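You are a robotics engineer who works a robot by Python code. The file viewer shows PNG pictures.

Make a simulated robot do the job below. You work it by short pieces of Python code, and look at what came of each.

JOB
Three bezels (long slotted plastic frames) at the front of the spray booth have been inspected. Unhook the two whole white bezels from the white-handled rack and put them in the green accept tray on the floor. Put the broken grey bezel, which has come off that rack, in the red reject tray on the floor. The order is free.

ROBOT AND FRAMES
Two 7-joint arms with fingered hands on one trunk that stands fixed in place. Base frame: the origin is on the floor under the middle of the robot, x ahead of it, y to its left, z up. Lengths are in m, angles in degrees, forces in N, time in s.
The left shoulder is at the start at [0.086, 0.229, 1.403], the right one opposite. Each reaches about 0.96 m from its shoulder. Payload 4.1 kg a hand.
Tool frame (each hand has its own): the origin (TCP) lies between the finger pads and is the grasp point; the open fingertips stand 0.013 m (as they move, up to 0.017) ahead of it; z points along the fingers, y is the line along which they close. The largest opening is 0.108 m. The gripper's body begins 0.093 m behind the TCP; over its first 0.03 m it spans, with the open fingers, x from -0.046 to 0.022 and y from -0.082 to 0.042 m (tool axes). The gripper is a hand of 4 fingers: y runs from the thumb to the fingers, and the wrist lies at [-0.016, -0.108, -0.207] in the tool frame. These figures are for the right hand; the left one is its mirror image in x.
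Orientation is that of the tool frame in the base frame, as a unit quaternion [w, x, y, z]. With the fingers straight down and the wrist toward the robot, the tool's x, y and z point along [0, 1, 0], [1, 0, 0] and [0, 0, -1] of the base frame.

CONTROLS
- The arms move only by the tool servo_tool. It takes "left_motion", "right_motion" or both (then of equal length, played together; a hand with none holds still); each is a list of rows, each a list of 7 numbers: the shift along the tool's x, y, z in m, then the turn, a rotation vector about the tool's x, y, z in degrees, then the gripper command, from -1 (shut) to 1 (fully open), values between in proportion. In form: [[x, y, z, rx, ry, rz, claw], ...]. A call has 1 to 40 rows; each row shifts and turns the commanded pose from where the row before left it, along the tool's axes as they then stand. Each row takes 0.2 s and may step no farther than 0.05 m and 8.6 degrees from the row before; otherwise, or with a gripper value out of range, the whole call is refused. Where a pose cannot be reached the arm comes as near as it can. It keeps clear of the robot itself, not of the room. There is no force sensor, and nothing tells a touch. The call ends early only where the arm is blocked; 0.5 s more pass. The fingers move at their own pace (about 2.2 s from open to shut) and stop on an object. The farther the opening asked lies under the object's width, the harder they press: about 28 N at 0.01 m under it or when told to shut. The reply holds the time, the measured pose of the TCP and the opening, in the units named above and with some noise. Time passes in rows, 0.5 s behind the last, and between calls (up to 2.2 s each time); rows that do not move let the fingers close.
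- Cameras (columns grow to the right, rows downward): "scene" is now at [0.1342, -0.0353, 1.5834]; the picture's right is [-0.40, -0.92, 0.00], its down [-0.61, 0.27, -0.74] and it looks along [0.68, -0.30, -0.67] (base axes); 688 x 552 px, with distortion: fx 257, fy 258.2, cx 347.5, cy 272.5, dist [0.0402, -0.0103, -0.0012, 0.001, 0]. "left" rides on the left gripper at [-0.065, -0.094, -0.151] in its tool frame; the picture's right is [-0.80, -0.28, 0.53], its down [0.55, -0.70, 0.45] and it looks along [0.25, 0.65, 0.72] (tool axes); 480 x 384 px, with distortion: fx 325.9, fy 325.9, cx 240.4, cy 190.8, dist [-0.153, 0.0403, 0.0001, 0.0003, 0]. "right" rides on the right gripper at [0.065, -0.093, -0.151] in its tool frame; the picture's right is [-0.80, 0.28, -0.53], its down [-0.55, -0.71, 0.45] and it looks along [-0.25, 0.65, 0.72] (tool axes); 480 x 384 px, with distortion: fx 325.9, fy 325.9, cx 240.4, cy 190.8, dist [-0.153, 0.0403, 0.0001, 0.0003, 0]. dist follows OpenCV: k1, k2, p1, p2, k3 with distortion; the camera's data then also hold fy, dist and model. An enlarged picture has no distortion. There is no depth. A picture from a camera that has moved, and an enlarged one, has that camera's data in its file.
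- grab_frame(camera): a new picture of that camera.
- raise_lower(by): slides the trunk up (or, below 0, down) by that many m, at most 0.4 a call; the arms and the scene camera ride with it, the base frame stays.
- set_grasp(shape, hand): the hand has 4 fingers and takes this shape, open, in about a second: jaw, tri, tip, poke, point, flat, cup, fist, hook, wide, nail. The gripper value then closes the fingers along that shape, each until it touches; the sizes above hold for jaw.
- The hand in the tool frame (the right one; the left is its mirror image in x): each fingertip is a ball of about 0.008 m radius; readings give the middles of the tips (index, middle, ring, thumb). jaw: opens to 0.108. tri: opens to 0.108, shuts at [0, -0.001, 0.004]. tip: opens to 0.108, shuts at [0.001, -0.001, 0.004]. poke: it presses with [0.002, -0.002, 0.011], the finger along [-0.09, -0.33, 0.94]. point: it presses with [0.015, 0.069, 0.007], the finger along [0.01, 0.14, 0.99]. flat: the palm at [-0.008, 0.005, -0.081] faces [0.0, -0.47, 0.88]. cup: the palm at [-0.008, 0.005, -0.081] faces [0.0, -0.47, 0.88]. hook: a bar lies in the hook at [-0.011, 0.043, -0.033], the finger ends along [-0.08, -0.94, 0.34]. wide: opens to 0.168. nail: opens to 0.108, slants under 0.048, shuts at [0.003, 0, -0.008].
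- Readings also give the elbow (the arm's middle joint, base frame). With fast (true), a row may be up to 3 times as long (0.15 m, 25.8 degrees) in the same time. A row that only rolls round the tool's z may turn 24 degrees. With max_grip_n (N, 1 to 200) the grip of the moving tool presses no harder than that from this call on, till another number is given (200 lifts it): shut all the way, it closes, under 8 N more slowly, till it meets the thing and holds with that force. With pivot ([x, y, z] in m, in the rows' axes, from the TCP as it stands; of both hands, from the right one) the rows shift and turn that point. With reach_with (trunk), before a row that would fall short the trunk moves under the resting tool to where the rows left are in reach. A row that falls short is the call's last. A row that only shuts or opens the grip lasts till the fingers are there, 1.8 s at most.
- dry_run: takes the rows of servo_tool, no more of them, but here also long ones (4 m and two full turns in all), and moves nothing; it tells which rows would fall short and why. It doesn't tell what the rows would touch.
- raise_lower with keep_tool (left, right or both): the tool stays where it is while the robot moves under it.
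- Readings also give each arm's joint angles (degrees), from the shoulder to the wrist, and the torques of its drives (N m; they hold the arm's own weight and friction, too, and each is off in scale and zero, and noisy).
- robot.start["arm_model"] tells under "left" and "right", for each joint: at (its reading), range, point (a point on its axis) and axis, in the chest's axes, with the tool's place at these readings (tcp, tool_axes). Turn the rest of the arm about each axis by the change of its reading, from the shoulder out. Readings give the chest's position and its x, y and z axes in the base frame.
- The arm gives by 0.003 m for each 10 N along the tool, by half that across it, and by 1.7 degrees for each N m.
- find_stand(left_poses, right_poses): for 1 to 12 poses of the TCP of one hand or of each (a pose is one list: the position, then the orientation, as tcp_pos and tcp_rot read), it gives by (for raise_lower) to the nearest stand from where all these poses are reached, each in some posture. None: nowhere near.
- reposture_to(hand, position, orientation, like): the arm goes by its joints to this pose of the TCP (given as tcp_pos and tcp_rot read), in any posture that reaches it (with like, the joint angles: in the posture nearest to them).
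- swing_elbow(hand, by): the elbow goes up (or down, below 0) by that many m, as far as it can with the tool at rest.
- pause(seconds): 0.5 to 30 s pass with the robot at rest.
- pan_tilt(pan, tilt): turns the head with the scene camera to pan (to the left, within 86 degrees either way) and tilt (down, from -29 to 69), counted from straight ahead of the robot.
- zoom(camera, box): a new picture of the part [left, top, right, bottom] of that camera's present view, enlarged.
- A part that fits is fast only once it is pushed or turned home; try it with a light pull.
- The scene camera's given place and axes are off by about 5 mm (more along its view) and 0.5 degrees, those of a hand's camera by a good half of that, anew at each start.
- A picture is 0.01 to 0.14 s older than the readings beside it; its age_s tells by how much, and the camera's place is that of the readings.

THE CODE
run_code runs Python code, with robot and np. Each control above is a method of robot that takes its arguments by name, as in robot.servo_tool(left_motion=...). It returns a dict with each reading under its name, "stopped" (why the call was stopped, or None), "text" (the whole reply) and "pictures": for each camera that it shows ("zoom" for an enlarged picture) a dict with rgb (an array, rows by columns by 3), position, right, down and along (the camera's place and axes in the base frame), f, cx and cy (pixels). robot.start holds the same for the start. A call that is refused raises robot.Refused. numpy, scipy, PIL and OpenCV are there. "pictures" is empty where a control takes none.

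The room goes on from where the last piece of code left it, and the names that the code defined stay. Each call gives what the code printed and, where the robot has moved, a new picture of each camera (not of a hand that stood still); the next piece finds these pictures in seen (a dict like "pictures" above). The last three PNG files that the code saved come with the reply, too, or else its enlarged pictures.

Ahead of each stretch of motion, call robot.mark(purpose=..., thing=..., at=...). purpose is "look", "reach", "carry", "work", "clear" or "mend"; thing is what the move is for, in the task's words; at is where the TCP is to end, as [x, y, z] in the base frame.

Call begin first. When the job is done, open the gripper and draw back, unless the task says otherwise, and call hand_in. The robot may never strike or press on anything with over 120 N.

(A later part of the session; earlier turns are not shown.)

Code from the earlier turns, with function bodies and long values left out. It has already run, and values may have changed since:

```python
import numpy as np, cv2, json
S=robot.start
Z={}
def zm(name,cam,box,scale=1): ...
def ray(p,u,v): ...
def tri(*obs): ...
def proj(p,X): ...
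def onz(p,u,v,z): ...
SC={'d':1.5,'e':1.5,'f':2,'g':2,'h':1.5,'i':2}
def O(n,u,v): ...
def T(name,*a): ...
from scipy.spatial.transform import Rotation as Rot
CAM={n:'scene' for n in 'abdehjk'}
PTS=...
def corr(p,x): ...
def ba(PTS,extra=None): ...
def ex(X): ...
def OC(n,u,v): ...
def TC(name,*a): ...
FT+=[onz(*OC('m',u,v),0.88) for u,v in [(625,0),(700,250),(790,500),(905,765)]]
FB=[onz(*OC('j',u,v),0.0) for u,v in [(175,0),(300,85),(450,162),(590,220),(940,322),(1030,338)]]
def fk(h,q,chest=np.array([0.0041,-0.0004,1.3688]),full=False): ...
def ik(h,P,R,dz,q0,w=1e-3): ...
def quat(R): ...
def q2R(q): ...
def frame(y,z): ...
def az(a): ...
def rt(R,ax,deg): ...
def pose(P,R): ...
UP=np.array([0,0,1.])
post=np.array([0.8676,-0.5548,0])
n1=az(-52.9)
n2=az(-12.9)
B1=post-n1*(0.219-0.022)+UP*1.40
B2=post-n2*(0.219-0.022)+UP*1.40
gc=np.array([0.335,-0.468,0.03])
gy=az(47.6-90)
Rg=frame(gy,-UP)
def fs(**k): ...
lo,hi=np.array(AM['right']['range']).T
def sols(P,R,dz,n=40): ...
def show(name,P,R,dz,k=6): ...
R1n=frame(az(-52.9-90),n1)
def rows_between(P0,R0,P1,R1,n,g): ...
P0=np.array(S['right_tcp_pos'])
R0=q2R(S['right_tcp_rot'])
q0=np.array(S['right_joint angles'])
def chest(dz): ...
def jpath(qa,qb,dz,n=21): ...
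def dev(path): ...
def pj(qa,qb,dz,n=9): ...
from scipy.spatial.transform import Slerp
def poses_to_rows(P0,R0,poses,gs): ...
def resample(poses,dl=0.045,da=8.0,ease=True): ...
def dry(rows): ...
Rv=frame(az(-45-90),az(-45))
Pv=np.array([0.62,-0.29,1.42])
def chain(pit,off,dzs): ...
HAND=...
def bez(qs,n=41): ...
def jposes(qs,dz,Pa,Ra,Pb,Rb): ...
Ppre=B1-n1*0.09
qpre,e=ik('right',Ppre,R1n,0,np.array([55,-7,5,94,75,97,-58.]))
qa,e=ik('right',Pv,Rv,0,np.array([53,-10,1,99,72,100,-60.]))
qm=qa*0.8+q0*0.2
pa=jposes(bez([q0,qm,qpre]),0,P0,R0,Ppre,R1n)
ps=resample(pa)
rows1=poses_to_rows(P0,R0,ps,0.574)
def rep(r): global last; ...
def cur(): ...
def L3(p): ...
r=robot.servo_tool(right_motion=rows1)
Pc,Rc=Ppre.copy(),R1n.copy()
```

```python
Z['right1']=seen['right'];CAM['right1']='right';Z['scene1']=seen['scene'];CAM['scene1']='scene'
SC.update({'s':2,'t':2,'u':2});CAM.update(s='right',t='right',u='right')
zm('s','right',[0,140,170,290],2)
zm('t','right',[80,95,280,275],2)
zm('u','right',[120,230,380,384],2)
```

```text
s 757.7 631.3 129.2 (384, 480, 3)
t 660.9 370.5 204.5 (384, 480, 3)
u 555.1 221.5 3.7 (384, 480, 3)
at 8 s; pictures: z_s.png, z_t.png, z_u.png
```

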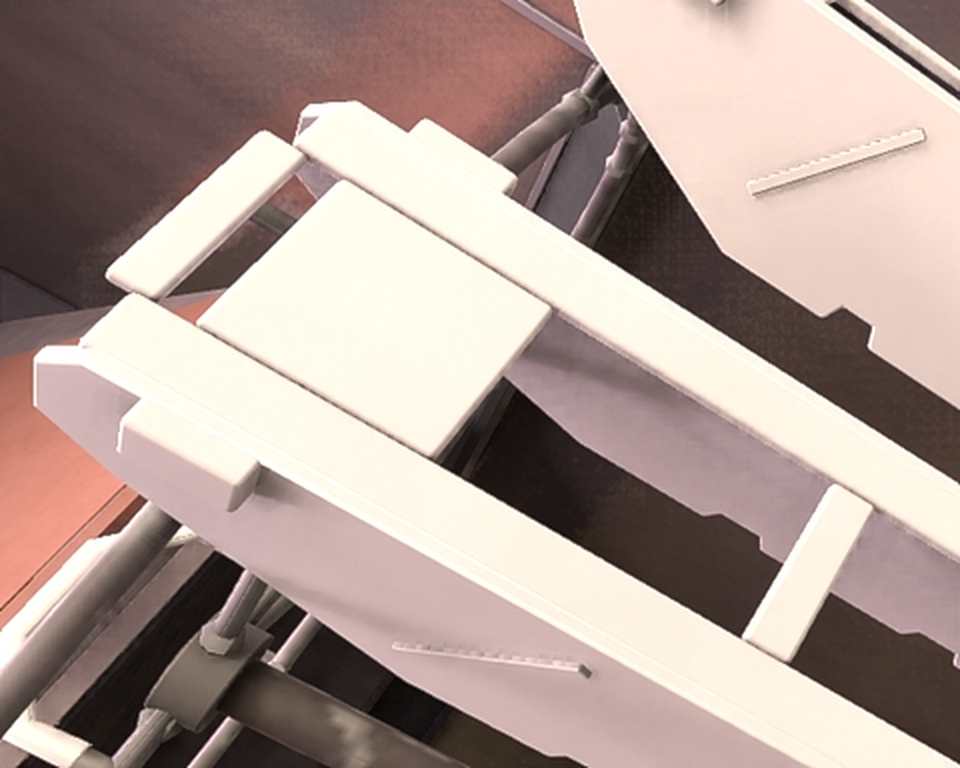

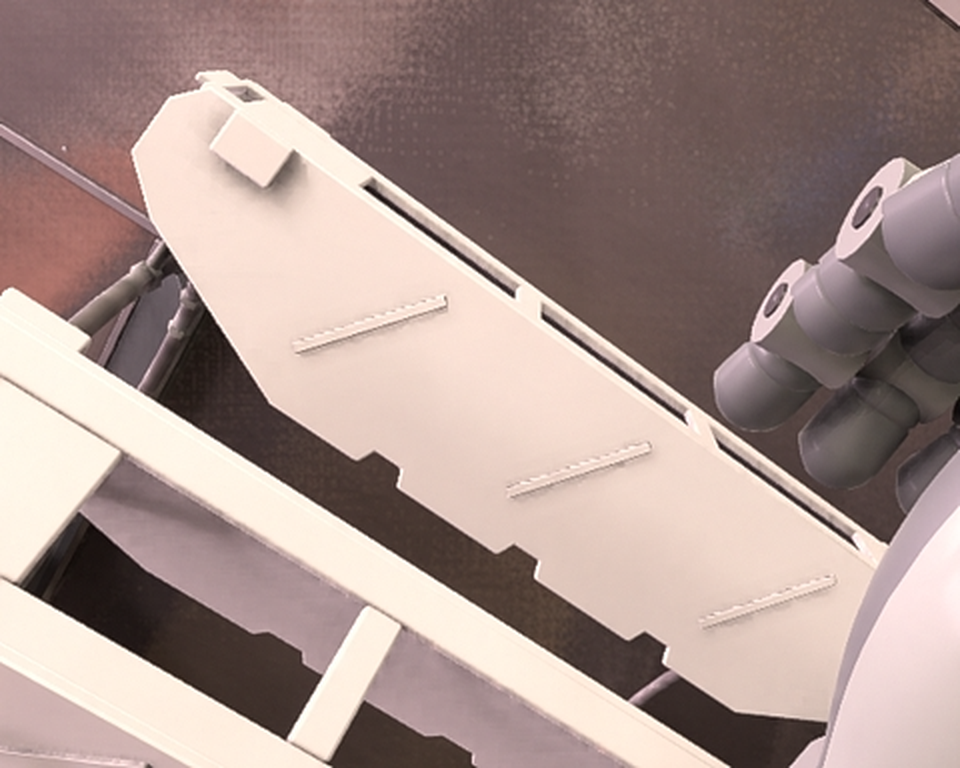

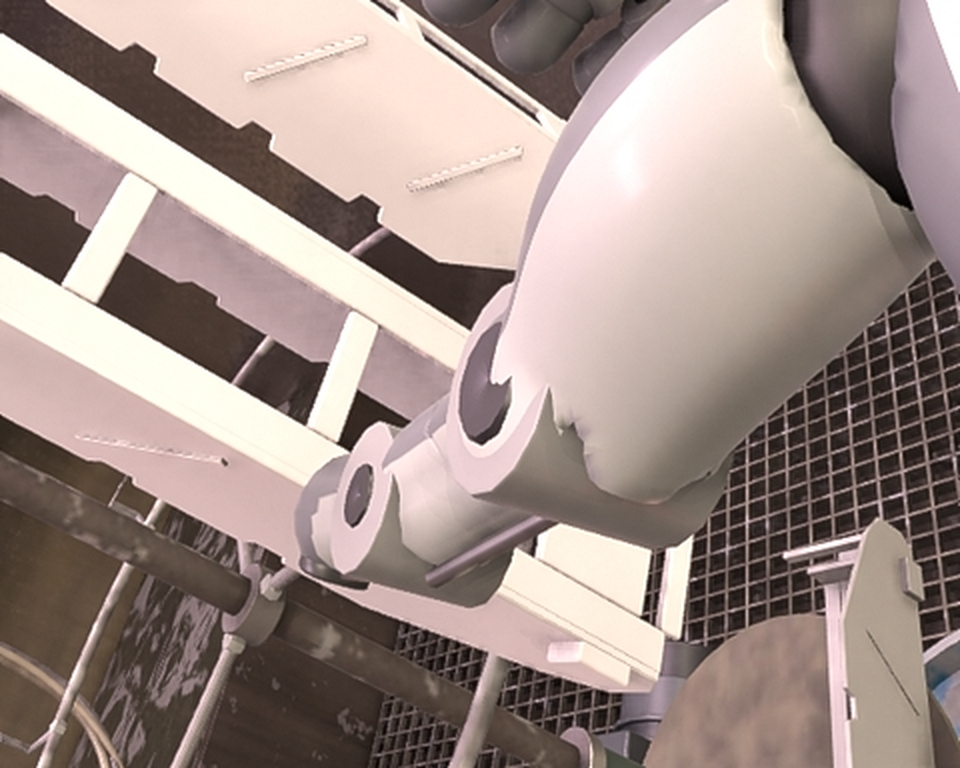

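```python
PTS['B1 plate top R']+= [('s',343,181)];PTS['B1 plate top L']+=[('s',198,323)];PTS['B1 plate bot R']+=[('s',552,310)];PTS['B1 plate bot L']+=[('s',432,457)]
PTS.update({
'B1 bar R':[('d',467,358),('s',265,131)],'B1 bar L':[('d',278,350),('s',107,275)],
'B1 c1 tR':[('q',319,360),('s',835,485)],'B1 c1 bR':[('q',317,382),('s',872,507)],'B1 c1 tL':[('q',252,352),('s',743,638)],'B1 c1 bL':[('q',251,374),('s',789,660)],
'B1 c2 tR':[('p',305,82),('u',351,311)],'B1 c2 bR':[('p',302,115),('u',378,324)],'B1 c2 tL':[('p',197,66),('u',307,428)],'B1 c2 bL':[('p',196,97),('u',337,441)],
'B1 lowplate bL':[('p',178,447),('u',642,615),('i',843,343)],'B1 lowbar bL':[('p',174,492),('u',680,638),('i',842,372)],
'B2 tab ft':[('e',307,487),('t',237,113)],'B2 tab fb':[('e',283,623),('t',292,153)],'B2 tab rb':[('e',251,608),('t',265,186)],'B2 tab rt':[('e',276,479),('t',211,148)],
'B2 rib1a':[('q',596,230),('t',294,349)],'B2 rib1b':[('q',619,322),('t',447,300)],'B2 rib2a':[('q',559,417),('t',508,493)],'B2 rib2b':[('q',581,503),('t',650,447)],
'B2 rib3a':[('p',690,178),('t',700,624)],'B2 rib3b':[('p',722,319),('t',835,579)],
'B2 lowplate tL':[('p',771,374),('g',501,453)],'B2 lowplate tR':[('p',870,367),('g',577,527)],'B2 lowplate bL':[('p',745,497),('g',444,505)],'B2 lowplate bR':[('p',842,488),('g',516,573)],
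})
PTS['Gnl']+=[('u',877,519)]
C,X,s=ba(PTS,ex)
for c in C: print(c,C[c][:3],np.degrees(C[c][3:]))
t1=az(-52.9-90);t2=az(-12.9-90)
for n in X:
    if n[:2]=='B1': print(n,X[n],'lat %.4f depth %.4f'%((X[n]-B1)@t1,(X[n]-B1)@n1))
    elif n[:2]=='B2': print(n,X[n],'lat %.4f depth %.4f'%((X[n]-B2)@t2,(X[n]-B2)@n2))
    elif n[0]=='G' or 'junc' in n or n[:3] in('red','gre'): print(n,X[n])
print(np.sqrt(np.mean(s.fun**2)),np.abs(s.fun).max())
```

```text
scene [ 0.0006  0.0013 -0.0006] [ 0.3599 -0.2123 -0.0501]
right [-0.0003  0.0008 -0.0057] [-0.3932  0.1057  0.0376]
left [ 0.0007 -0.0043 -0.0015] [-0.1933 -0.027   0.189 ]
B1 hook L [ 0.7593 -0.39    1.5374] lat -0.0130 depth 0.0002
B1 hook R [ 0.7355 -0.4081  1.5364] lat 0.0169 depth 0.0004
B1 tab rear top [ 0.718  -0.4086  1.5213] lat 0.0311 depth -0.0098
B1 tab front bot [ 0.7105 -0.3999  1.5061] lat 0.0319 depth -0.0213
B1 tab rear bot [ 0.7185 -0.4091  1.5063] lat 0.0310 depth -0.0091
B1 plate bot R [ 0.7241 -0.3912  1.49  ] lat 0.0158 depth -0.0201
B1 plate bot L [ 0.7463 -0.374   1.4902] lat -0.0123 depth -0.0204
B1 plate top R [ 0.7232 -0.3907  1.5233] lat 0.0162 depth -0.0210
B1 plate top L [ 0.7453 -0.3731  1.5235] lat -0.0121 depth -0.0217
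ring junction [ 0.7345 -0.4738  1.5183]
lower junction [ 0.728  -0.4674  1.2874]
Gfp1 [ 0.9075 -0.4708  1.0656]
Gfp2 [ 0.8688 -0.5066  1.0676]
Gnp1 [ 0.8761 -0.4372  1.0581]
Gnl [ 0.7014 -0.3633  1.251 ]
Gnn1 [ 0.8545 -0.4539  1.0632]
Gnp2 [ 0.7643 -0.541   1.0657]
Gbar [ 0.7653 -0.6088  1.0454]
GbarL [ 0.9295 -0.4476  1.0423]
red1 [ 0.6829 -0.1008  0.0747]
red2 [ 0.4054 -0.2052  0.0739]
red3 [0.5413 0.2667 0.0745]
green1 [ 0.5683 -0.416   0.0829]
green2 [ 0.3523 -0.2173  0.0836]
B1 bar R [ 0.7227 -0.3908  1.5353] lat 0.0166 depth -0.0212
B1 bar L [ 0.7455 -0.3729  1.5354] lat -0.0123 depth -0.0218
B1 c1 tR [ 0.7257 -0.3931  1.4402] lat 0.0156 depth -0.0176
B1 c1 bR [ 0.7257 -0.393   1.4333] lat 0.0156 depth -0.0177
B1 c1 tL [ 0.748  -0.3754  1.4407] lat -0.0128 depth -0.0182
B1 c1 bL [ 0.7476 -0.3753  1.4333] lat -0.0125 depth -0.0185
B1 c2 tR [ 0.7275 -0.3944  1.3798] lat 0.0150 depth -0.0154
B1 c2 bR [ 0.7269 -0.394   1.3725] lat 0.0153 depth -0.0161
B1 c2 tL [ 0.7501 -0.3769  1.3798] lat -0.0136 depth -0.0158
B1 c2 bL [ 0.7494 -0.3767  1.3724] lat -0.0132 depth -0.0163
B1 lowplate bL [ 0.7522 -0.3804  1.2801] lat -0.0132 depth -0.0117
B1 lowbar bL [ 0.753  -0.3812  1.267 ] lat -0.0134 depth -0.0106
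B2 tab ft [ 0.6598 -0.4815  1.5209] lat -0.0251 depth -0.0220
B2 tab fb [ 0.6603 -0.4821  1.5057] lat -0.0246 depth -0.0213
B2 tab rb [ 0.6703 -0.4842  1.5066] lat -0.0248 depth -0.0111
B2 tab rt [ 0.6699 -0.484   1.5213] lat -0.0249 depth -0.0115
B2 rib1a [ 0.7002 -0.495   1.4805] lat -0.0209 depth 0.0205
B2 rib1b [ 0.6689 -0.488   1.4564] lat -0.0208 depth -0.0116
B2 rib2a [ 0.7022 -0.4951  1.4155] lat -0.0213 depth 0.0224
B2 rib2b [ 0.6715 -0.4891  1.3916] lat -0.0202 depth -0.0088
B2 rib3a [ 0.7046 -0.497   1.3504] lat -0.0200 depth 0.0252
B2 rib3b [ 0.6737 -0.4901  1.3266] lat -0.0198 depth -0.0064
B2 lowplate tL [ 0.663  -0.5002  1.3148] lat -0.0076 depth -0.0146
B2 lowplate tR [ 0.6576 -0.5276  1.3139] lat 0.0203 depth -0.0138
B2 lowplate bL [ 0.6638 -0.5007  1.2818] lat -0.0072 depth -0.0137
B2 lowplate bR [ 0.6578 -0.5273  1.282 ] lat 0.0200 depth -0.0137
14.584439532015846 199.06543897142726
at 8 s; pictures: none, as the robot has not moved
```

```python
PTS['Gnl']=PTS['Gnl'][:3];PTS['Gbar']+=[('u',785,556)]
C,X,s=ba(PTS,ex)
for c in C: print(c,C[c][:3],np.degrees(C[c][3:]))
for n in X:
    if n[:2]=='B1': print(n,X[n],'lat %.4f depth %.4f'%((X[n]-B1)@t1,(X[n]-B1)@n1))
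    elif n[:2]=='B2': print(n,X[n],'lat %.4f depth %.4f'%((X[n]-B2)@t2,(X[n]-B2)@n2))
    elif n[0]=='G' or 'junc' in n or n[:3] in('red','gre'): print(n,X[n])
print(np.sqrt(np.mean(s.fun**2)),np.abs(s.fun).max())
# check hand cam against the fingertips
P,R=cur();tips=P+np.array(last['right_fingertips'])@R.T
for nm in ('t','u'):
    print(nm,(proj(corr(Z[nm],C['right']),tips)+.5)*2-.5,(proj(Z[nm],tips)+.5)*2-.5)
print(np.array(Z['right1']['position']),P+R@np.array([0.065,-0.093,-0.151]))
```

```text
scene [ 0.0012  0.0019 -0.0012] [ 0.3042 -0.2691 -0.0899]
right [-0.0003  0.0018 -0.0052] [-0.3359  0.1732 -0.1033]
left [-0.0001 -0.0023  0.0002] [-0.0761 -0.0005  0.1702]
B1 hook L [ 0.7603 -0.3903  1.5365] lat -0.0136 depth 0.0011
B1 hook R [ 0.7365 -0.4086  1.5356] lat 0.0163 depth 0.0013
B1 tab rear top [ 0.719  -0.4091  1.5204] lat 0.0306 depth -0.0089
B1 tab front bot [ 0.7115 -0.4004  1.5051] lat 0.0314 depth -0.0203
B1 tab rear bot [ 0.7195 -0.4096  1.5053] lat 0.0305 depth -0.0081
B1 plate bot R [ 0.7247 -0.3916  1.4891] lat 0.0155 depth -0.0194
B1 plate bot L [ 0.7469 -0.3744  1.4892] lat -0.0126 depth -0.0197
B1 plate top R [ 0.7239 -0.3911  1.5224] lat 0.0159 depth -0.0203
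B1 plate top L [ 0.746  -0.3734  1.5225] lat -0.0124 depth -0.0210
ring junction [ 0.7358 -0.4746  1.5174]
lower junction [ 0.7299 -0.4686  1.2853]
Gfp1 [ 0.9112 -0.4723  1.0615]
Gfp2 [ 0.8722 -0.5082  1.0634]
Gnp1 [ 0.8799 -0.4387  1.0534]
Gnl [ 0.9159 -0.4006  1.0249]
Gnn1 [ 0.858  -0.4553  1.0589]
Gnp2 [ 0.7675 -0.5433  1.0616]
Gbar [ 0.7678 -0.6112  1.0423]
GbarL [ 0.9333 -0.4489  1.038 ]
red1 [ 0.6896 -0.1007  0.0489]
red2 [ 0.4079 -0.2069  0.0482]
red3 [0.5459 0.2726 0.0485]
green1 [ 0.5734 -0.4206  0.0586]
green2 [ 0.3539 -0.2194  0.0592]
B1 bar R [ 0.7235 -0.3911  1.5344] lat 0.0162 depth -0.0205
B1 bar L [ 0.7462 -0.3732  1.5344] lat -0.0127 depth -0.0211
B1 c1 tR [ 0.7261 -0.3931  1.4393] lat 0.0153 depth -0.0173
B1 c1 bR [ 0.7261 -0.393   1.4323] lat 0.0153 depth -0.0174
B1 c1 tL [ 0.7484 -0.3754  1.4398] lat -0.0131 depth -0.0180
B1 c1 bL [ 0.7479 -0.3753  1.4323] lat -0.0128 depth -0.0184
B1 c2 tR [ 0.7278 -0.3944  1.3789] lat 0.0148 depth -0.0153
B1 c2 bR [ 0.7271 -0.394   1.3717] lat 0.0151 depth -0.0160
B1 c2 tL [ 0.7503 -0.3768  1.3789] lat -0.0138 depth -0.0158
B1 c2 bL [ 0.7496 -0.3766  1.3716] lat -0.0134 depth -0.0163
B1 lowplate bL [ 0.7517 -0.3789  1.2804] lat -0.0136 depth -0.0132
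B1 lowbar bL [ 0.7525 -0.3796  1.2673] lat -0.0138 depth -0.0122
B2 tab ft [ 0.6604 -0.482   1.5201] lat -0.0247 depth -0.0212
B2 tab fb [ 0.6608 -0.4825  1.5049] lat -0.0243 depth -0.0207
B2 tab rb [ 0.6709 -0.4846  1.5057] lat -0.0245 depth -0.0104
B2 tab rt [ 0.6705 -0.4845  1.5205] lat -0.0246 depth -0.0108
B2 rib1a [ 0.7007 -0.4953  1.4796] lat -0.0208 depth 0.0211
B2 rib1b [ 0.6693 -0.4882  1.4555] lat -0.0206 depth -0.0111
B2 rib2a [ 0.7025 -0.4952  1.4146] lat -0.0213 depth 0.0227
B2 rib2b [ 0.6718 -0.4893  1.3907] lat -0.0201 depth -0.0085
B2 rib3a [ 0.7048 -0.497   1.3495] lat -0.0200 depth 0.0254
B2 rib3b [ 0.6738 -0.4902  1.3257] lat -0.0197 depth -0.0063
B2 lowplate tL [ 0.6647 -0.5016  1.3129] lat -0.0065 depth -0.0127
B2 lowplate tR [ 0.6594 -0.5292  1.312 ] lat 0.0215 depth -0.0117
B2 lowplate bL [ 0.6656 -0.5023  1.2797] lat -0.0061 depth -0.0117
B2 lowplate bR [ 0.6596 -0.5289  1.2798] lat 0.0212 depth -0.0115
0.5094301081746901 2.6104979631509577
t [[ 765.6908  392.5641]
 [ 852.0781  446.2661]
 [ 940.4892  484.4892]
 [ 645.3563 1016.2158]] [[ 768.6614  410.6639]
 [ 857.2315  465.3099]
 [ 947.8617  504.1823]
 [ 644.8385 1061.0658]]
u [[463.8182  -6.3248]
 [536.3763  38.7805]
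 [610.6341  70.8846]
 [362.7475 517.4899]] [[466.3132   8.8776]
 [540.7046  54.7756]
 [616.8264  87.4251]
 [362.3125 555.1601]]
[ 0.6752 -0.1508  1.4658] [ 0.6744 -0.1512  1.4644]
at 8 s; pictures: none, as the robot has not moved
```

```python
def meas(n=5):
    Ps=[];Qs=[]
    for i in range(n):
        p=robot.grab_frame(camera='right')['pictures']['right']
        Ps.append(p['position']);Qs.append(np.stack([p['right'],p['down'],p['along']],1))
    return np.array(Ps),Qs
r=robot.dry_run(right_motion=[[0,0,0,0,0,0,0.574]]);print(r['text'])
tips_dry=np.array(r['right fingertips at the last pose, as now bent (base frame)']);print((tips_dry-np.array(last['right_fingertips'])@Rc.T).mean(0))
r=robot.grab_frame(camera='right');print(r.keys());print(r['pictures']['right']['position'],r.get('right_tcp_pos'))
```

```text
every row is in reach
right fingertips at the last pose, as now bent (base frame): [[0.655, -0.359, 1.409], [0.655, -0.358, 1.391], [0.651, -0.355, 1.374], [0.734, -0.297, 1.395]]
[ 0.6922 -0.3246  1.4012]
dict_keys(['stopped', 'text', 'taken', 'pictures'])
[ 0.6752 -0.1508  1.4658] None
at 8 s; pictures: scene
```

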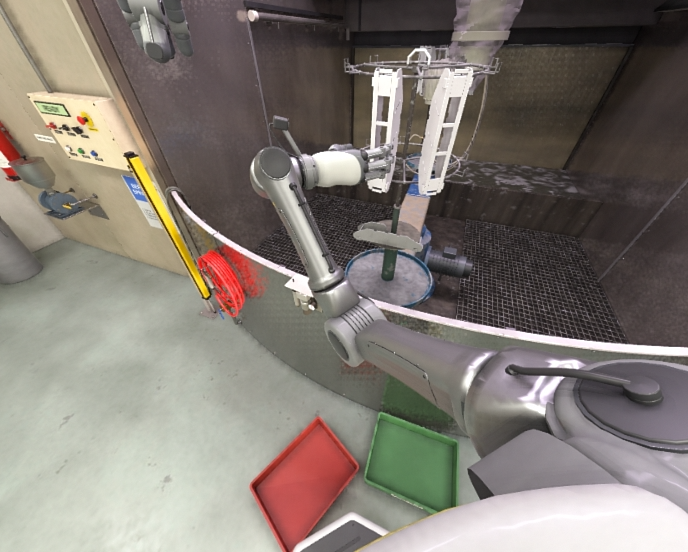

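```python
# tool pose from the hand camera's pose
_p=S['pictures']['right'];_B=np.stack([_p['right'],_p['down'],_p['along']],1)
RtC=frame([1,0,0],[0,0,-1]).T@_B; pC=np.array([0.065,-0.093,-0.151])
def camtcp(p):
    B=np.stack([p['right'],p['down'],p['along']],1);U,_,Vt=np.linalg.svd(B@RtC.T);R=U@Vt
    return np.array(p['position'])-R@pC,R
Pm,Rm=camtcp(Z['right1']);Pm=(Pm+cur()[0])/2;print(Pm,Rm,np.degrees(Rot.from_matrix(Rc.T@Rm).as_rotvec()))
G1=B1+0.001*t1+0.001*n1+UP*0.004
RG1=rt(R1n,'y',2.1);print(RG1[:,0],RG1[:,2])
ps=[(G1-n1*0.07,rt(R1n,'y',1)),(G1-n1*0.04,RG1),(G1-n1*0.015,RG1),(G1,RG1),(G1,RG1),(G1,RG1)]
rows=poses_to_rows(Pm,Rc,ps,[.574]*5+[-1]);print(np.round(rows,4))
robot.mark(purpose='reach',thing='left white bezel',at=L3(G1))
r=robot.servo_tool(right_motion=rows,max_grip_n=15);rep(r);print(r['right_fingertips'])
Pc,Rc=G1.copy(),RG1.copy()
```

```text
[ 0.6923 -0.3274  1.4   ] [[-0.0007 -0.7956  0.6058]
 [-0.0019 -0.6058 -0.7956]
 [ 1.     -0.0017 -0.0011]] [ 0.19   -0.0608  0.0966]
[-0.0221  0.0292  0.9993] [ 0.6028 -0.797   0.0366]
[[ 0.004  -0.0016  0.0211  0.      1.      0.      0.574 ]
 [-0.0005 -0.      0.03    0.      1.1    -0.      0.574 ]
 [-0.0009 -0.      0.025   0.      0.      0.      0.574 ]
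 [-0.0005 -0.      0.015   0.      0.      0.      0.574 ]
 [ 0.      0.      0.      0.      0.      0.      0.574 ]
 [ 0.      0.      0.      0.      0.      0.     -1.    ]]
stopped: None
t 11.1 tcp [0.7488, -0.3966, 1.4056] [0.318, 0.623, -0.31, 0.644] w 0.046
q [58.3, 5.3, 6.3, 84.3, 87.4, 97.2, -49.7] elbow [0.4226, -0.2154, 1.1912] chest [0.0059, 0.0003, 1.3679]
tq [33.82, 7.21, 0.09, 9.19, -0.64, -0.84, 0.47]
[[0.0077, 0.0308, 0.0045], [-0.0094, 0.0313, 0.0049], [-0.0267, 0.0315, -0.0005], [-0.0031, -0.032, 0.0029]]
at 11 s; pictures: scene, right
```

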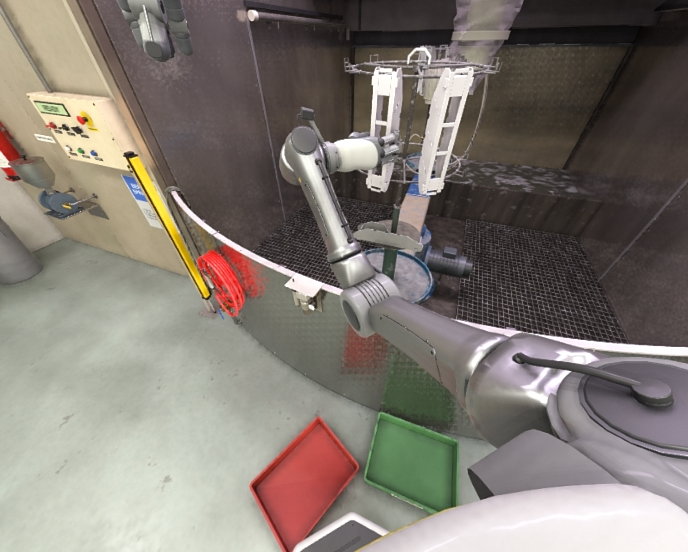

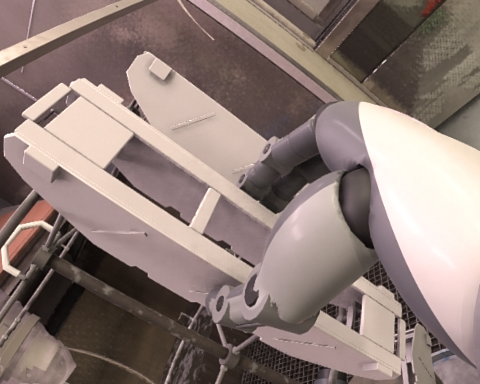

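```python
Z['right2']=seen['right'];CAM['right2']='right'
SC.update({'d2':1.5,'q2':1.5});CAM.update(d2='scene',q2='scene')
zm('d2','scene',[360,45,430,101],1.5)
zm('q2','scene',[360,60,480,200],1.5)
print(camtcp(seen['right'])[0])
```

```text
d2 2572.8 -119.8 2213.3 (548, 688, 3)
q2 1040.0 55.3 835.2 (548, 688, 3)
[ 0.7499 -0.3962  1.4047]
at 11 s; pictures: z_d2.png, z_q2.png
```

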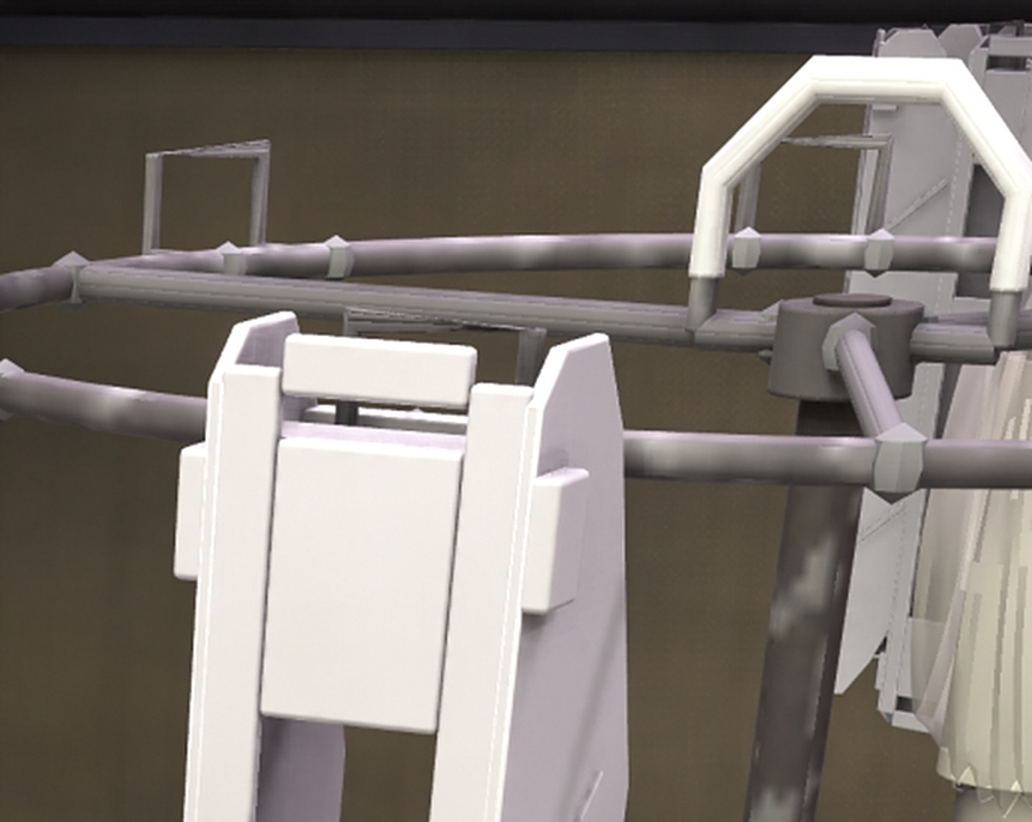

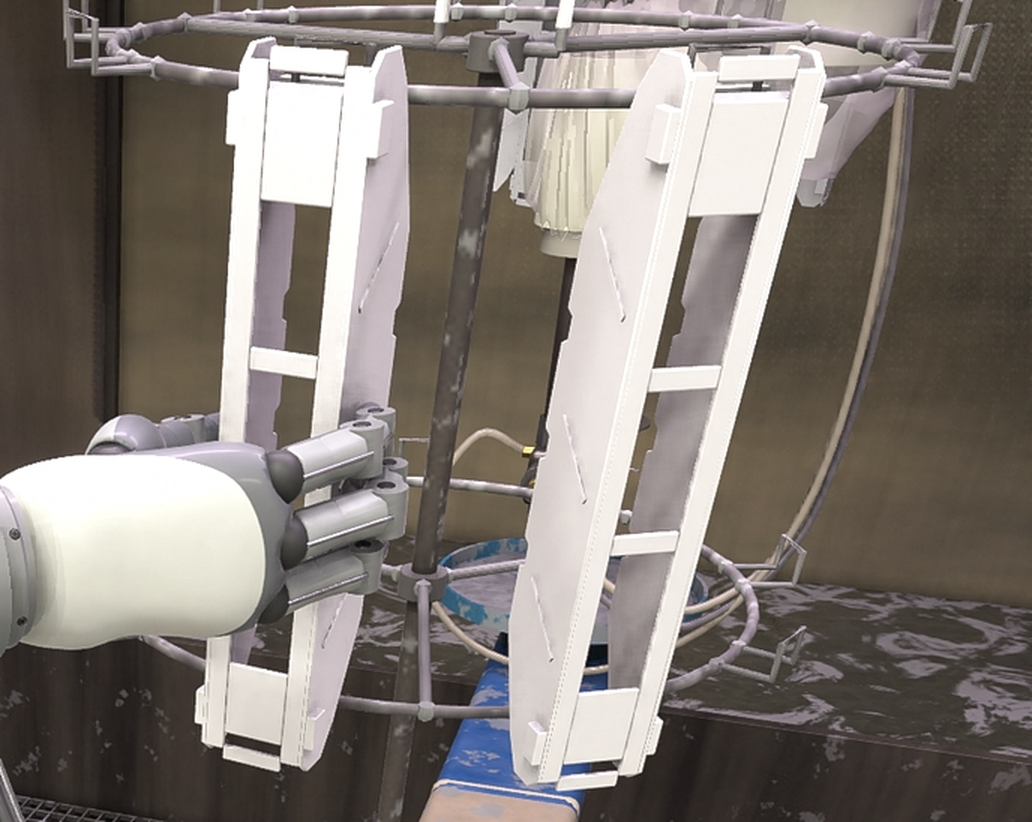

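```python
def go(poses,g,**k):
    global Pc,Rc
    rows=poses_to_rows(Pc,Rc,poses,g)
    r=robot.servo_tool(right_motion=rows,**k);Pc,Rc=poses[-1][0].copy(),poses[-1][1].copy();rep(r);print('cmd',Pc,'cam tcp',camtcp(r['pictures']['right'])[0] if 'right' in r['pictures'] else None);return r
ax=RG1[:,0]
robot.mark(purpose='work',thing='left white bezel (unhook)',at=L3(G1+ax*0.028))
r=go([(G1+ax*d,RG1) for d in (0.006,0.014,0.022,0.028)],-1)
zm('d2','scene',[360,35,430,91],1.5)
zm('q2','scene',[360,50,480,200],1.5)
```

```text
stopped: None
t 12.4 tcp [0.7487, -0.396, 1.4322] [0.318, 0.623, -0.311, 0.644] w 0.0457
q [60.7, 5.8, 7.1, 84.5, 87.3, 96.9, -52.3] elbow [0.4317, -0.2117, 1.2078] chest [0.006, 0.0002, 1.3679]
tq [35.51, 7.33, 0.04, 8.79, -0.79, -0.96, 0.36]
cmd [ 0.748  -0.3983  1.432 ] cam tcp None
d2 2575.8 -119.9 2309.9 (548, 688, 3)
q2 973.0 73.9 816.7 (548, 688, 3)
at 12 s; pictures: scene, right, z_d2.png, z_q2.png
```

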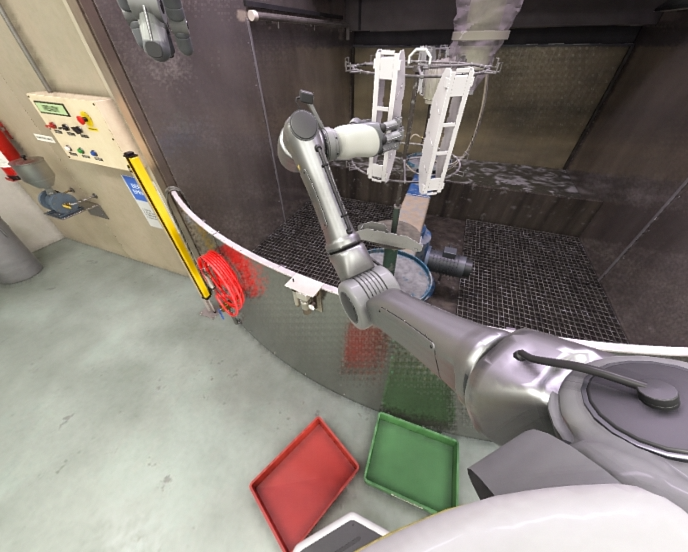

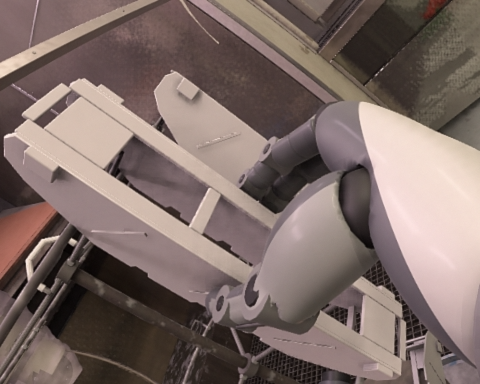

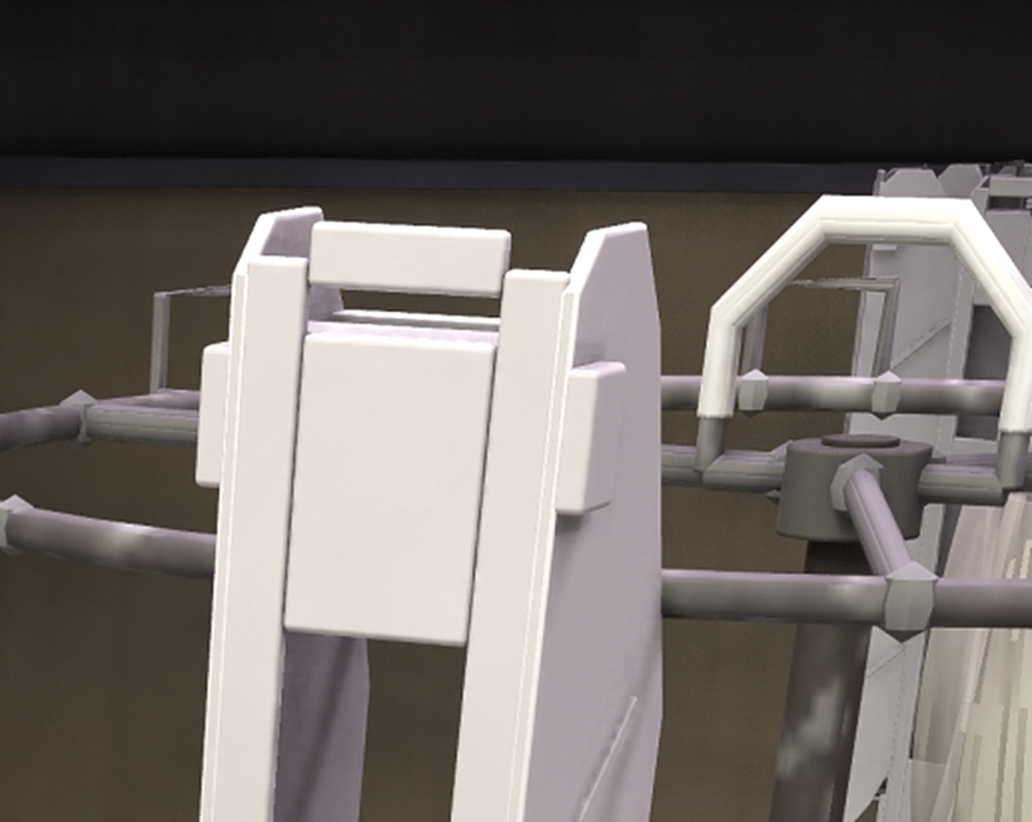

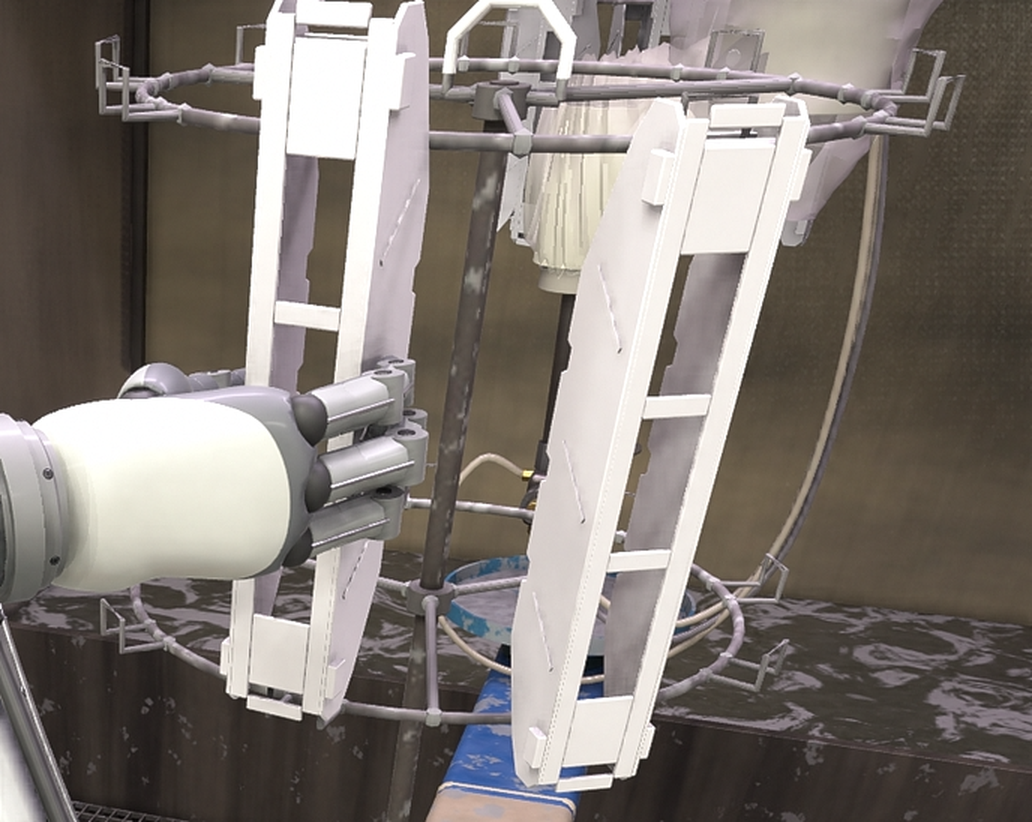

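```python
from scipy.optimize import minimize
FP=np.array([f[:2] for f in FT[2:]]+[f[:2] for f in FB])
def fitc(P):
    A=np.c_[2*P,np.ones(len(P))];c=np.linalg.lstsq(A,(P**2).sum(1),rcond=None)[0];return c[:2],np.sqrt(c[2]+c[:2]@c[:2])
FC,FR=fitc(np.array([f[:2] for f in FT[2:]]));print(FC,FR,[round(np.linalg.norm(p-FC)-FR,3) for p in FP])
BEZ=np.array([[x,y,z] for x in(-0.14,0,0.135) for y in(-0.03,0.03) for z in(-0.02,0.033)])
def fence_d(Pts):
    d=np.linalg.norm(Pts[:,:2]-FC,axis=1)-FR;dh=np.maximum(np.abs(d+0.015)-0.015,0);dv=np.maximum(Pts[:,2]-0.885,0)
    box=np.linalg.norm(np.maximum(np.abs(Pts-[0.86,-0.165,0.8])-[0.08,0.08,0.1],0),axis=1)
    return np.minimum(np.hypot(dh,dv),box)
def rack_d(Pts):
    r=np.linalg.norm(Pts[:,:2]-post[:2],axis=1)
    d1=np.hypot(np.maximum(r-0.222,0),np.maximum(np.maximum(1.262-Pts[:,2],Pts[:,2]-1.56),0))
    d2=np.hypot(np.maximum(r-0.17,0),np.maximum(np.maximum(1.0-Pts[:,2],Pts[:,2]-1.07),0))
    return np.minimum(d1,d2)
def clear(P,R,obj=BEZ):
    H=P+np.r_[HAND,obj]@R.T;return rack_d(H).min(),fence_d(H).min()
qn=np.array(last['right_joint angles'])
Pout=Pc-n1*0.065
qout,e=ik('right',Pout,Rc,0,qn);print(qout.round(),e,clear(Pout,Rc))
Pg1=gc*[1,1,0]+gy*0.02+UP*(0.6+0.16)
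qpl,e=ik('right',Pg1,Rg,0,np.array([-15,35,-25,90,-12,-50,90.]));print(qpl.round(),e)
def cost(x,verbose=False):
    qs=bez([qout,x[:7],x[7:14],qpl],25);F=[fk('right',q,chest(0),True) for q in qs]
    P=np.array([f[0] for f in F]);Rs=Rot.from_matrix(np.array([f[1] for f in F]))
    c=24*(np.diff(P,axis=0)**2).sum()*2+24*((Rs[:-1].inv()*Rs[1:]).magnitude()**2).sum()*0.15+24*(np.radians(np.diff(qs,axis=0))**2).sum()*0.03
    for i,f in enumerate(F):
        a,b=clear(f[0],f[1]);need=min(0.03+0.012*i,0.09)
        c+=400*max(need-a,0)**2+400*max(0.08-b,0)**2
        c+=1e-3*(np.maximum(lo+15-qs[i],0)**2).sum()+1e-3*(np.maximum(qs[i]-hi+12,0)**2).sum()
        if verbose and i%2==0: print(f[0].round(2),f[1][:,2].round(2),qs[i].round(),round(a,3),round(b,3))
    return c
x0=np.r_[qout*2/3+qpl/3,qout/3+qpl*2/3]
s=minimize(lambda y:cost(y*30),x0/30,method='L-BFGS-B',options=dict(maxiter=40));xs=s.x*30;print(cost(xs,True))
pa=[(Pc,Rc)]+jposes(bez([qout,xs[:7],xs[7:14],qpl]),0,Pout,Rc,Pg1,Rg)
ps=[(Pc-n1*d,Rc) for d in(0.01,0.03,0.05)]+resample([(Pc-n1*0.05,Rc)]+pa[1:])
dry(poses_to_rows(Pc,Rc,ps,-1));
```

```text
[ 2.6308 -2.3005] 2.7628256776206834 [np.float64(-0.0), np.float64(-0.0), np.float64(0.003), np.float64(0.0), np.float64(0.001), np.float64(-0.0), np.float64(-0.003), np.float64(-0.001), np.float64(0.0), np.float64(0.001), np.float64(-0.015), np.float64(-0.008), np.float64(-0.007), np.float64(-0.006), np.float64(-0.0), np.float64(-0.0)]
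[ 57.   1.   3.  93.  82. 100. -58.] 1.30363642492924e-06 (np.float64(0.0037881773061410606), np.float64(0.40177742747081924))
[-24.  42. -24. 104. -13. -56.  87.] 1.5908025011452517e-06
[ 0.71 -0.35  1.43] [ 0.6  -0.8   0.04] [ 57.   1.   3.  93.  82. 100. -58.] 0.004 0.402
[ 0.67 -0.32  1.31] [ 0.7  -0.69  0.19] [ 35.  -4.  -5. 103.  75.  87. -48.] 0.051 0.283
[ 0.62 -0.31  1.23] [ 0.78 -0.57  0.26] [ 15.  -8.  -9. 111.  68.  74. -39.] 0.096 0.208
[ 0.56 -0.33  1.18] [ 0.85 -0.45  0.28] [ -1. -10.  -9. 117.  59.  61. -28.] 0.142 0.171
[ 0.51 -0.34  1.14] [ 0.92 -0.31  0.24] [-14. -10.  -7. 121.  51.  47. -18.] 0.176 0.143
[ 0.47 -0.36  1.1 ] [ 0.98 -0.15  0.11] [-24.  -9.  -3. 124.  42.  34.  -6.] 0.211 0.117
[ 0.44 -0.37  1.05] [ 0.99 -0.   -0.11] [-31.  -6.   1. 125.  33.  20.   5.] 0.237 0.097
[ 0.41 -0.39  0.99] [ 0.92  0.11 -0.37] [-36.  -1.   4. 124.  25.   7.  17.] 0.261 0.077
[ 0.39 -0.41  0.94] [ 0.77  0.19 -0.6 ] [-38.   5.   6. 123.  16.  -6.  30.] 0.266 0.09
[ 0.37 -0.43  0.88] [ 0.58  0.23 -0.78] [-38.  12.   5. 120.   8. -19.  43.] 0.281 0.086
[ 0.36 -0.45  0.84] [ 0.38  0.22 -0.9 ] [-35.  21.   0. 115.  -0. -31.  57.] 0.3 0.085
[ 0.36 -0.46  0.8 ] [ 0.18  0.16 -0.97] [-30.  31.  -9. 110.  -7. -44.  72.] 0.308 0.081
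[ 0.35 -0.48  0.76] [ 0. -0. -1.] [-24.  42. -24. 104. -13. -56.  87.] 0.325 0.075
4.027729628504419
28 rows: right hand would fall short: row 26, 27, 28 (row 26: joint 5 at its end (1 is at the shoulder); short by 0.015 m and 5.0 degrees; another posture of the arm reaches the last pose; with reach_with the robot looks for a place from which the rows are in reach)
at 12 s; pictures: scene
```

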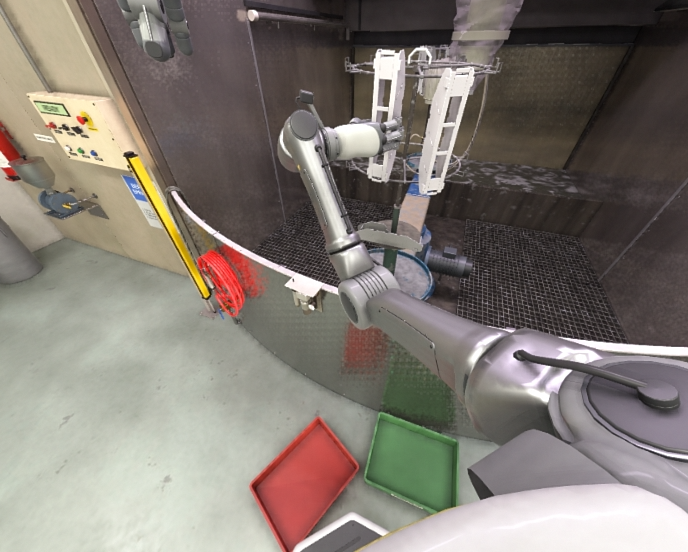

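```python
import io,contextlib
def dryq(rows):
    t=robot.dry_run(right_motion=rows)['text'].split('\n')[0]
    return t[:110]
def cost2(x,verbose=False):
    c=cost(x,verbose);qs=np.array(bez([qout,x[:7],x[7:14],qpl],25))
    need=np.interp(np.arange(25),[0,6,12,24],[0,8,20,30])
    return c+3e-3*(np.maximum(need-qs[:,1],0)**2).sum()
s=minimize(lambda y:cost2(y*30),xs/30,method='L-BFGS-B',options=dict(maxiter=40));xs2=s.x*30;print(cost2(xs2,True))
qsC=bez([qout,xs2[:7],xs2[7:14],qpl]);paC=jposes(qsC,0,Pout,Rc,Pg1,Rg)
def variant(da):
    out=[]
    for i,((P,R),q) in enumerate(zip(paC,qsC)):
        t=i/40;out.append((P,Rot.from_rotvec(UP*np.radians(da)*np.sin(np.pi*t)**2).as_matrix()@R))
    return [(Pc-n1*d,Rc) for d in(0.01,0.03,0.05)]+resample([(Pc-n1*0.05,Rc)]+out)
for da in (-12,-8,-4,0,4,8,12,16,20,25):
    ps=variant(da);print(da,len(ps),dryq(poses_to_rows(Pc,Rc,ps+[(Pg1+gy*0.035-UP*0.125,Rg)],-1)))
```

```text
[ 0.71 -0.35  1.43] [ 0.6  -0.8   0.04] [ 57.   1.   3.  93.  82. 100. -58.] 0.004 0.402
[ 0.66 -0.33  1.31] [ 0.7  -0.68  0.2 ] [ 33.   3. -11. 106.  80.  92. -49.] 0.051 0.277
[ 0.6  -0.33  1.21] [ 0.81 -0.53  0.25] [ 12.   5. -18. 115.  78.  84. -40.] 0.107 0.187
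[ 0.53 -0.33  1.14] [ 0.9  -0.37  0.24] [ -5.   8. -21. 121.  75.  74. -31.] 0.161 0.136
[ 0.48 -0.34  1.1 ] [ 0.96 -0.2   0.2 ] [-18.  12. -20. 124.  71.  63. -20.] 0.199 0.112
[ 0.44 -0.36  1.06] [ 0.99 -0.01  0.11] [-28.  15. -16. 125.  66.  50.  -9.] 0.224 0.104
[ 0.42 -0.37  1.03] [ 0.98  0.19 -0.05] [-35.  19. -12. 124.  59.  37.   3.] 0.247 0.087
[ 0.4  -0.38  0.98] [ 0.9   0.35 -0.27] [-39.  24.  -7. 121.  52.  24.  15.] 0.264 0.078
[ 0.38 -0.41  0.92] [ 0.74  0.44 -0.5 ] [-41.  28.  -3. 118.  43.   9.  28.] 0.277 0.091
[ 0.36 -0.44  0.87] [ 0.53  0.46 -0.71] [-39.  32.  -2. 114.  32.  -6.  42.] 0.293 0.086
[ 0.35 -0.47  0.81] [ 0.3   0.39 -0.87] [-36.  36.  -4. 110.  19. -22.  56.] 0.318 0.085
[ 0.34 -0.49  0.78] [ 0.11  0.23 -0.97] [-31.  39. -11. 107.   4. -39.  71.] 0.328 0.08
[ 0.35 -0.48  0.76] [ 0. -0. -1.] [-24.  42. -24. 104. -13. -56.  87.] 0.325 0.075
4.412313512576875
-12 30 right hand would fall short: row 28, 29, 30, 31 (row 28: joint 5 at its end (1 is at the shoulder); short by 0
-8 30 right hand would fall short: row 28, 29, 30, 31 (row 28: joint 5 at its end (1 is at the shoulder); short by 0
-4 30 right hand would fall short: row 28, 29, 30, 31 (row 28: joint 5 at its end (1 is at the shoulder); short by 0
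0 30 right hand would fall short: row 28, 29, 30, 31 (row 28: joint 5 at its end (1 is at the shoulder); short by 0
4 30 right hand would fall short: row 28, 29, 30, 31 (row 28: joint 5 at its end (1 is at the shoulder); short by 0
8 31 right hand would fall short: row 29, 30, 31, 32 (row 29: joint 5 at its end (1 is at the shoulder); short by 0
12 31 right hand would fall short: row 29, 30, 31, 32 (row 29: joint 5 at its end (1 is at the shoulder); short by 0
16 31 right hand would fall short: row 29, 30, 31, 32 (row 29: joint 5 at its end (1 is at the shoulder); short by 0
20 31 right hand would fall short: row 29, 30, 31, 32 (row 29: joint 5 at its end (1 is at the shoulder); short by 0
25 32 right hand would fall short: row 30, 31, 32, 33 (row 30: joint 5 at its end (1 is at the shoulder); short by 0
at 12 s; pictures: scene
```

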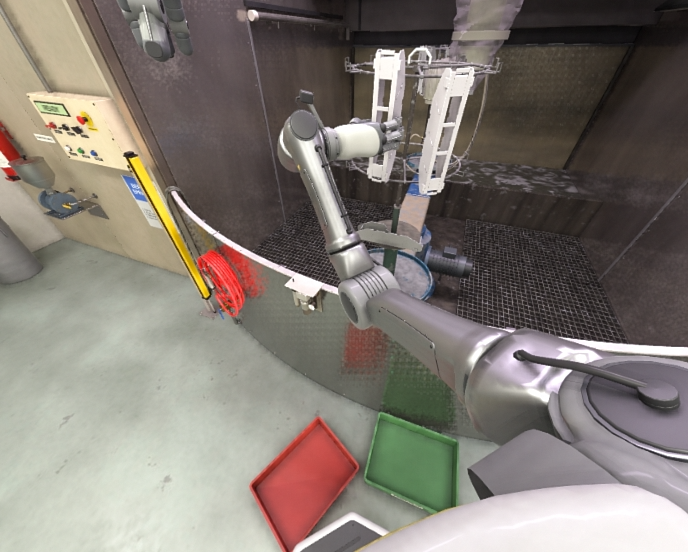

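```python
def track(ps,q,dz=0,w=0.02):
    out=[]
    for P,R in ps:
        for k in range(3): q,e=ik('right',P,R,dz,q,w*(0.3**k))
        out.append((q,e))
    return out
tr=track(variant(0),qn)
for q,e in tr[::3]+[tr[-1]]: print(q.round(),round(e,4))
print()
from scipy.interpolate import PchipInterpolator
def spl(qs,n=61):
    qs=np.array(qs,float);s=np.r_[0,np.cumsum(np.linalg.norm(np.diff(qs,axis=0),axis=1))]
    return list(PchipInterpolator(s,qs)(np.linspace(0,s[-1],n)))
def report(qs,dz=0,k=5,obj=BEZ):
    for q in qs[::k]:
        P,R=fk('right',q,chest(dz));print(P.round(2),R[:,2].round(2),q.round(),np.round(clear(P,R,obj),3))
for q5c,q2c in ((60,20),(45,20),(60,35),(45,35),(30,25)):
    qs=spl([qout,[15,8,-15,113,(78+q5c)/2,78,-35],[-25,q2c-3,-15,122,q5c+2,35,5],[-37,q2c+3,-15,120,q5c-2,-30,20],qpl])
    ps=[(Pc-n1*d,Rc) for d in(0.01,0.03,0.05)]+resample([(Pc-n1*0.05,Rc)]+jposes(qs,0,Pout,Rc,Pg1,Rg))
    print(q5c,q2c,len(ps),np.round(np.array([clear(*p) for p in ps[6:]]).min(0),3),dryq(poses_to_rows(Pc,Rc,ps[:39]+[(Pg1+gy*0.035-UP*0.125,Rg)],-1)),track(ps,qn)[-1][0].round())
report(qs)
```

```text
[ 60.   5.   6.  86.  87.  97. -53.] 0.0
[ 56.   1.   2.  94.  82. 100. -57.] 0.0
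[ 32.   2. -11. 106.  80.  92. -49.] 0.0
[  9.   9. -22. 116.  79.  86. -39.] 0.0
[-12.  24. -30. 124.  79.  79. -25.] 0.0
[-25.  43. -33. 126.  80.  69. -12.] 0.0
[-29.  59. -34. 124.  87.  57.  -4.] 0.0
[-28.  70. -35. 121. 104.  42.  -6.] 0.0
[-14.  79. -47. 115. 140.  33. -24.] 0.0
[  60.   61. -145.  109.  162.   59.    5.] 0.0109
[ 28.  73. -99. 109. 162.  62. -30.] 0.061

60 20 36 [0.042 0.075] right hand would fall short: row 32, 33, 34, 35, 36, 37 (row 32: joint 3, 5 at its end (1 is at the shoulder); [ 28.  73. -99. 109. 162.  62. -30.]
45 20 36 [0.026 0.075] right hand would fall short: row 32, 33, 34, 35, 36, 37 (row 32: joint 3, 5 at its end (1 is at the shoulder); [  28.   73. -100.  109.  162.   62.  -30.]
60 35 37 [0.047 0.066] right hand would fall short: row 33, 34, 35, 36, 37, 38 (row 33: joint 3, 5 at its end (1 is at the shoulder); [ 28.  73. -99. 109. 162.  62. -30.]
45 35 37 [0.033 0.075] right hand would fall short: row 34, 35, 36, 37, 38 (row 34: joint 3, 5 at its end (1 is at the shoulder); sho [ 28.  73. -99. 109. 162.  62. -30.]
30 25 37 [0.012 0.075] right hand would fall short: row 33, 34, 35, 36, 37, 38 (row 33: joint 3, 5 at its end (1 is at the shoulder); [  28.   73. -100.  109.  162.   62.  -30.]
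[ 0.71 -0.35  1.43] [ 0.6  -0.8   0.04] [ 57.   1.   3.  93.  82. 100. -58.] [0.004 0.402]
[ 0.65 -0.35  1.39] [ 0.55 -0.77  0.32] [ 41.   3.  -7. 102.  70.  93. -50.] [0.001 0.359]
[ 0.59 -0.34  1.34] [ 0.58 -0.61  0.54] [ 25.   6. -13. 109.  60.  85. -42.] [0.036 0.329]
[ 0.55 -0.34  1.3 ] [ 0.66 -0.4   0.63] [ 10.   9. -15. 114.  51.  74. -31.] [0.073 0.304]
[ 0.51 -0.33  1.25] [ 0.81 -0.1   0.57] [ -5.  14. -15. 118.  42.  62. -17.] [0.116 0.27 ]
[ 0.48 -0.31  1.17] [0.93 0.19 0.3 ] [-18.  19. -15. 121.  35.  47.  -3.] [0.153 0.218]
[ 0.47 -0.29  1.08] [ 0.92  0.38 -0.09] [-27.  23. -15. 122.  31.  30.   7.] [0.18 0.13]
[ 0.43 -0.27  0.94] [ 0.68  0.46 -0.58] [-33.  25. -15. 122.  30.   4.  12.] [0.265 0.103]
[ 0.34 -0.28  0.82] [ 0.25  0.44 -0.86] [-36.  27. -15. 121.  29. -22.  16.] [0.369 0.183]
[ 0.29 -0.3   0.78] [-0.    0.4  -0.92] [-37.  30. -15. 119.  26. -36.  25.] [0.414 0.218]
[ 0.26 -0.35  0.75] [-0.17  0.31 -0.93] [-35.  33. -17. 116.  17. -46.  41.] [0.421 0.21 ]
[ 0.28 -0.41  0.74] [-0.19  0.17 -0.97] [-31.  37. -20. 111.   3. -53.  62.] [0.394 0.164]
[ 0.35 -0.48  0.76] [ 0. -0. -1.] [-24.  42. -24. 104. -13. -56.  87.] [0.325 0.075]
at 12 s; pictures: scene
```

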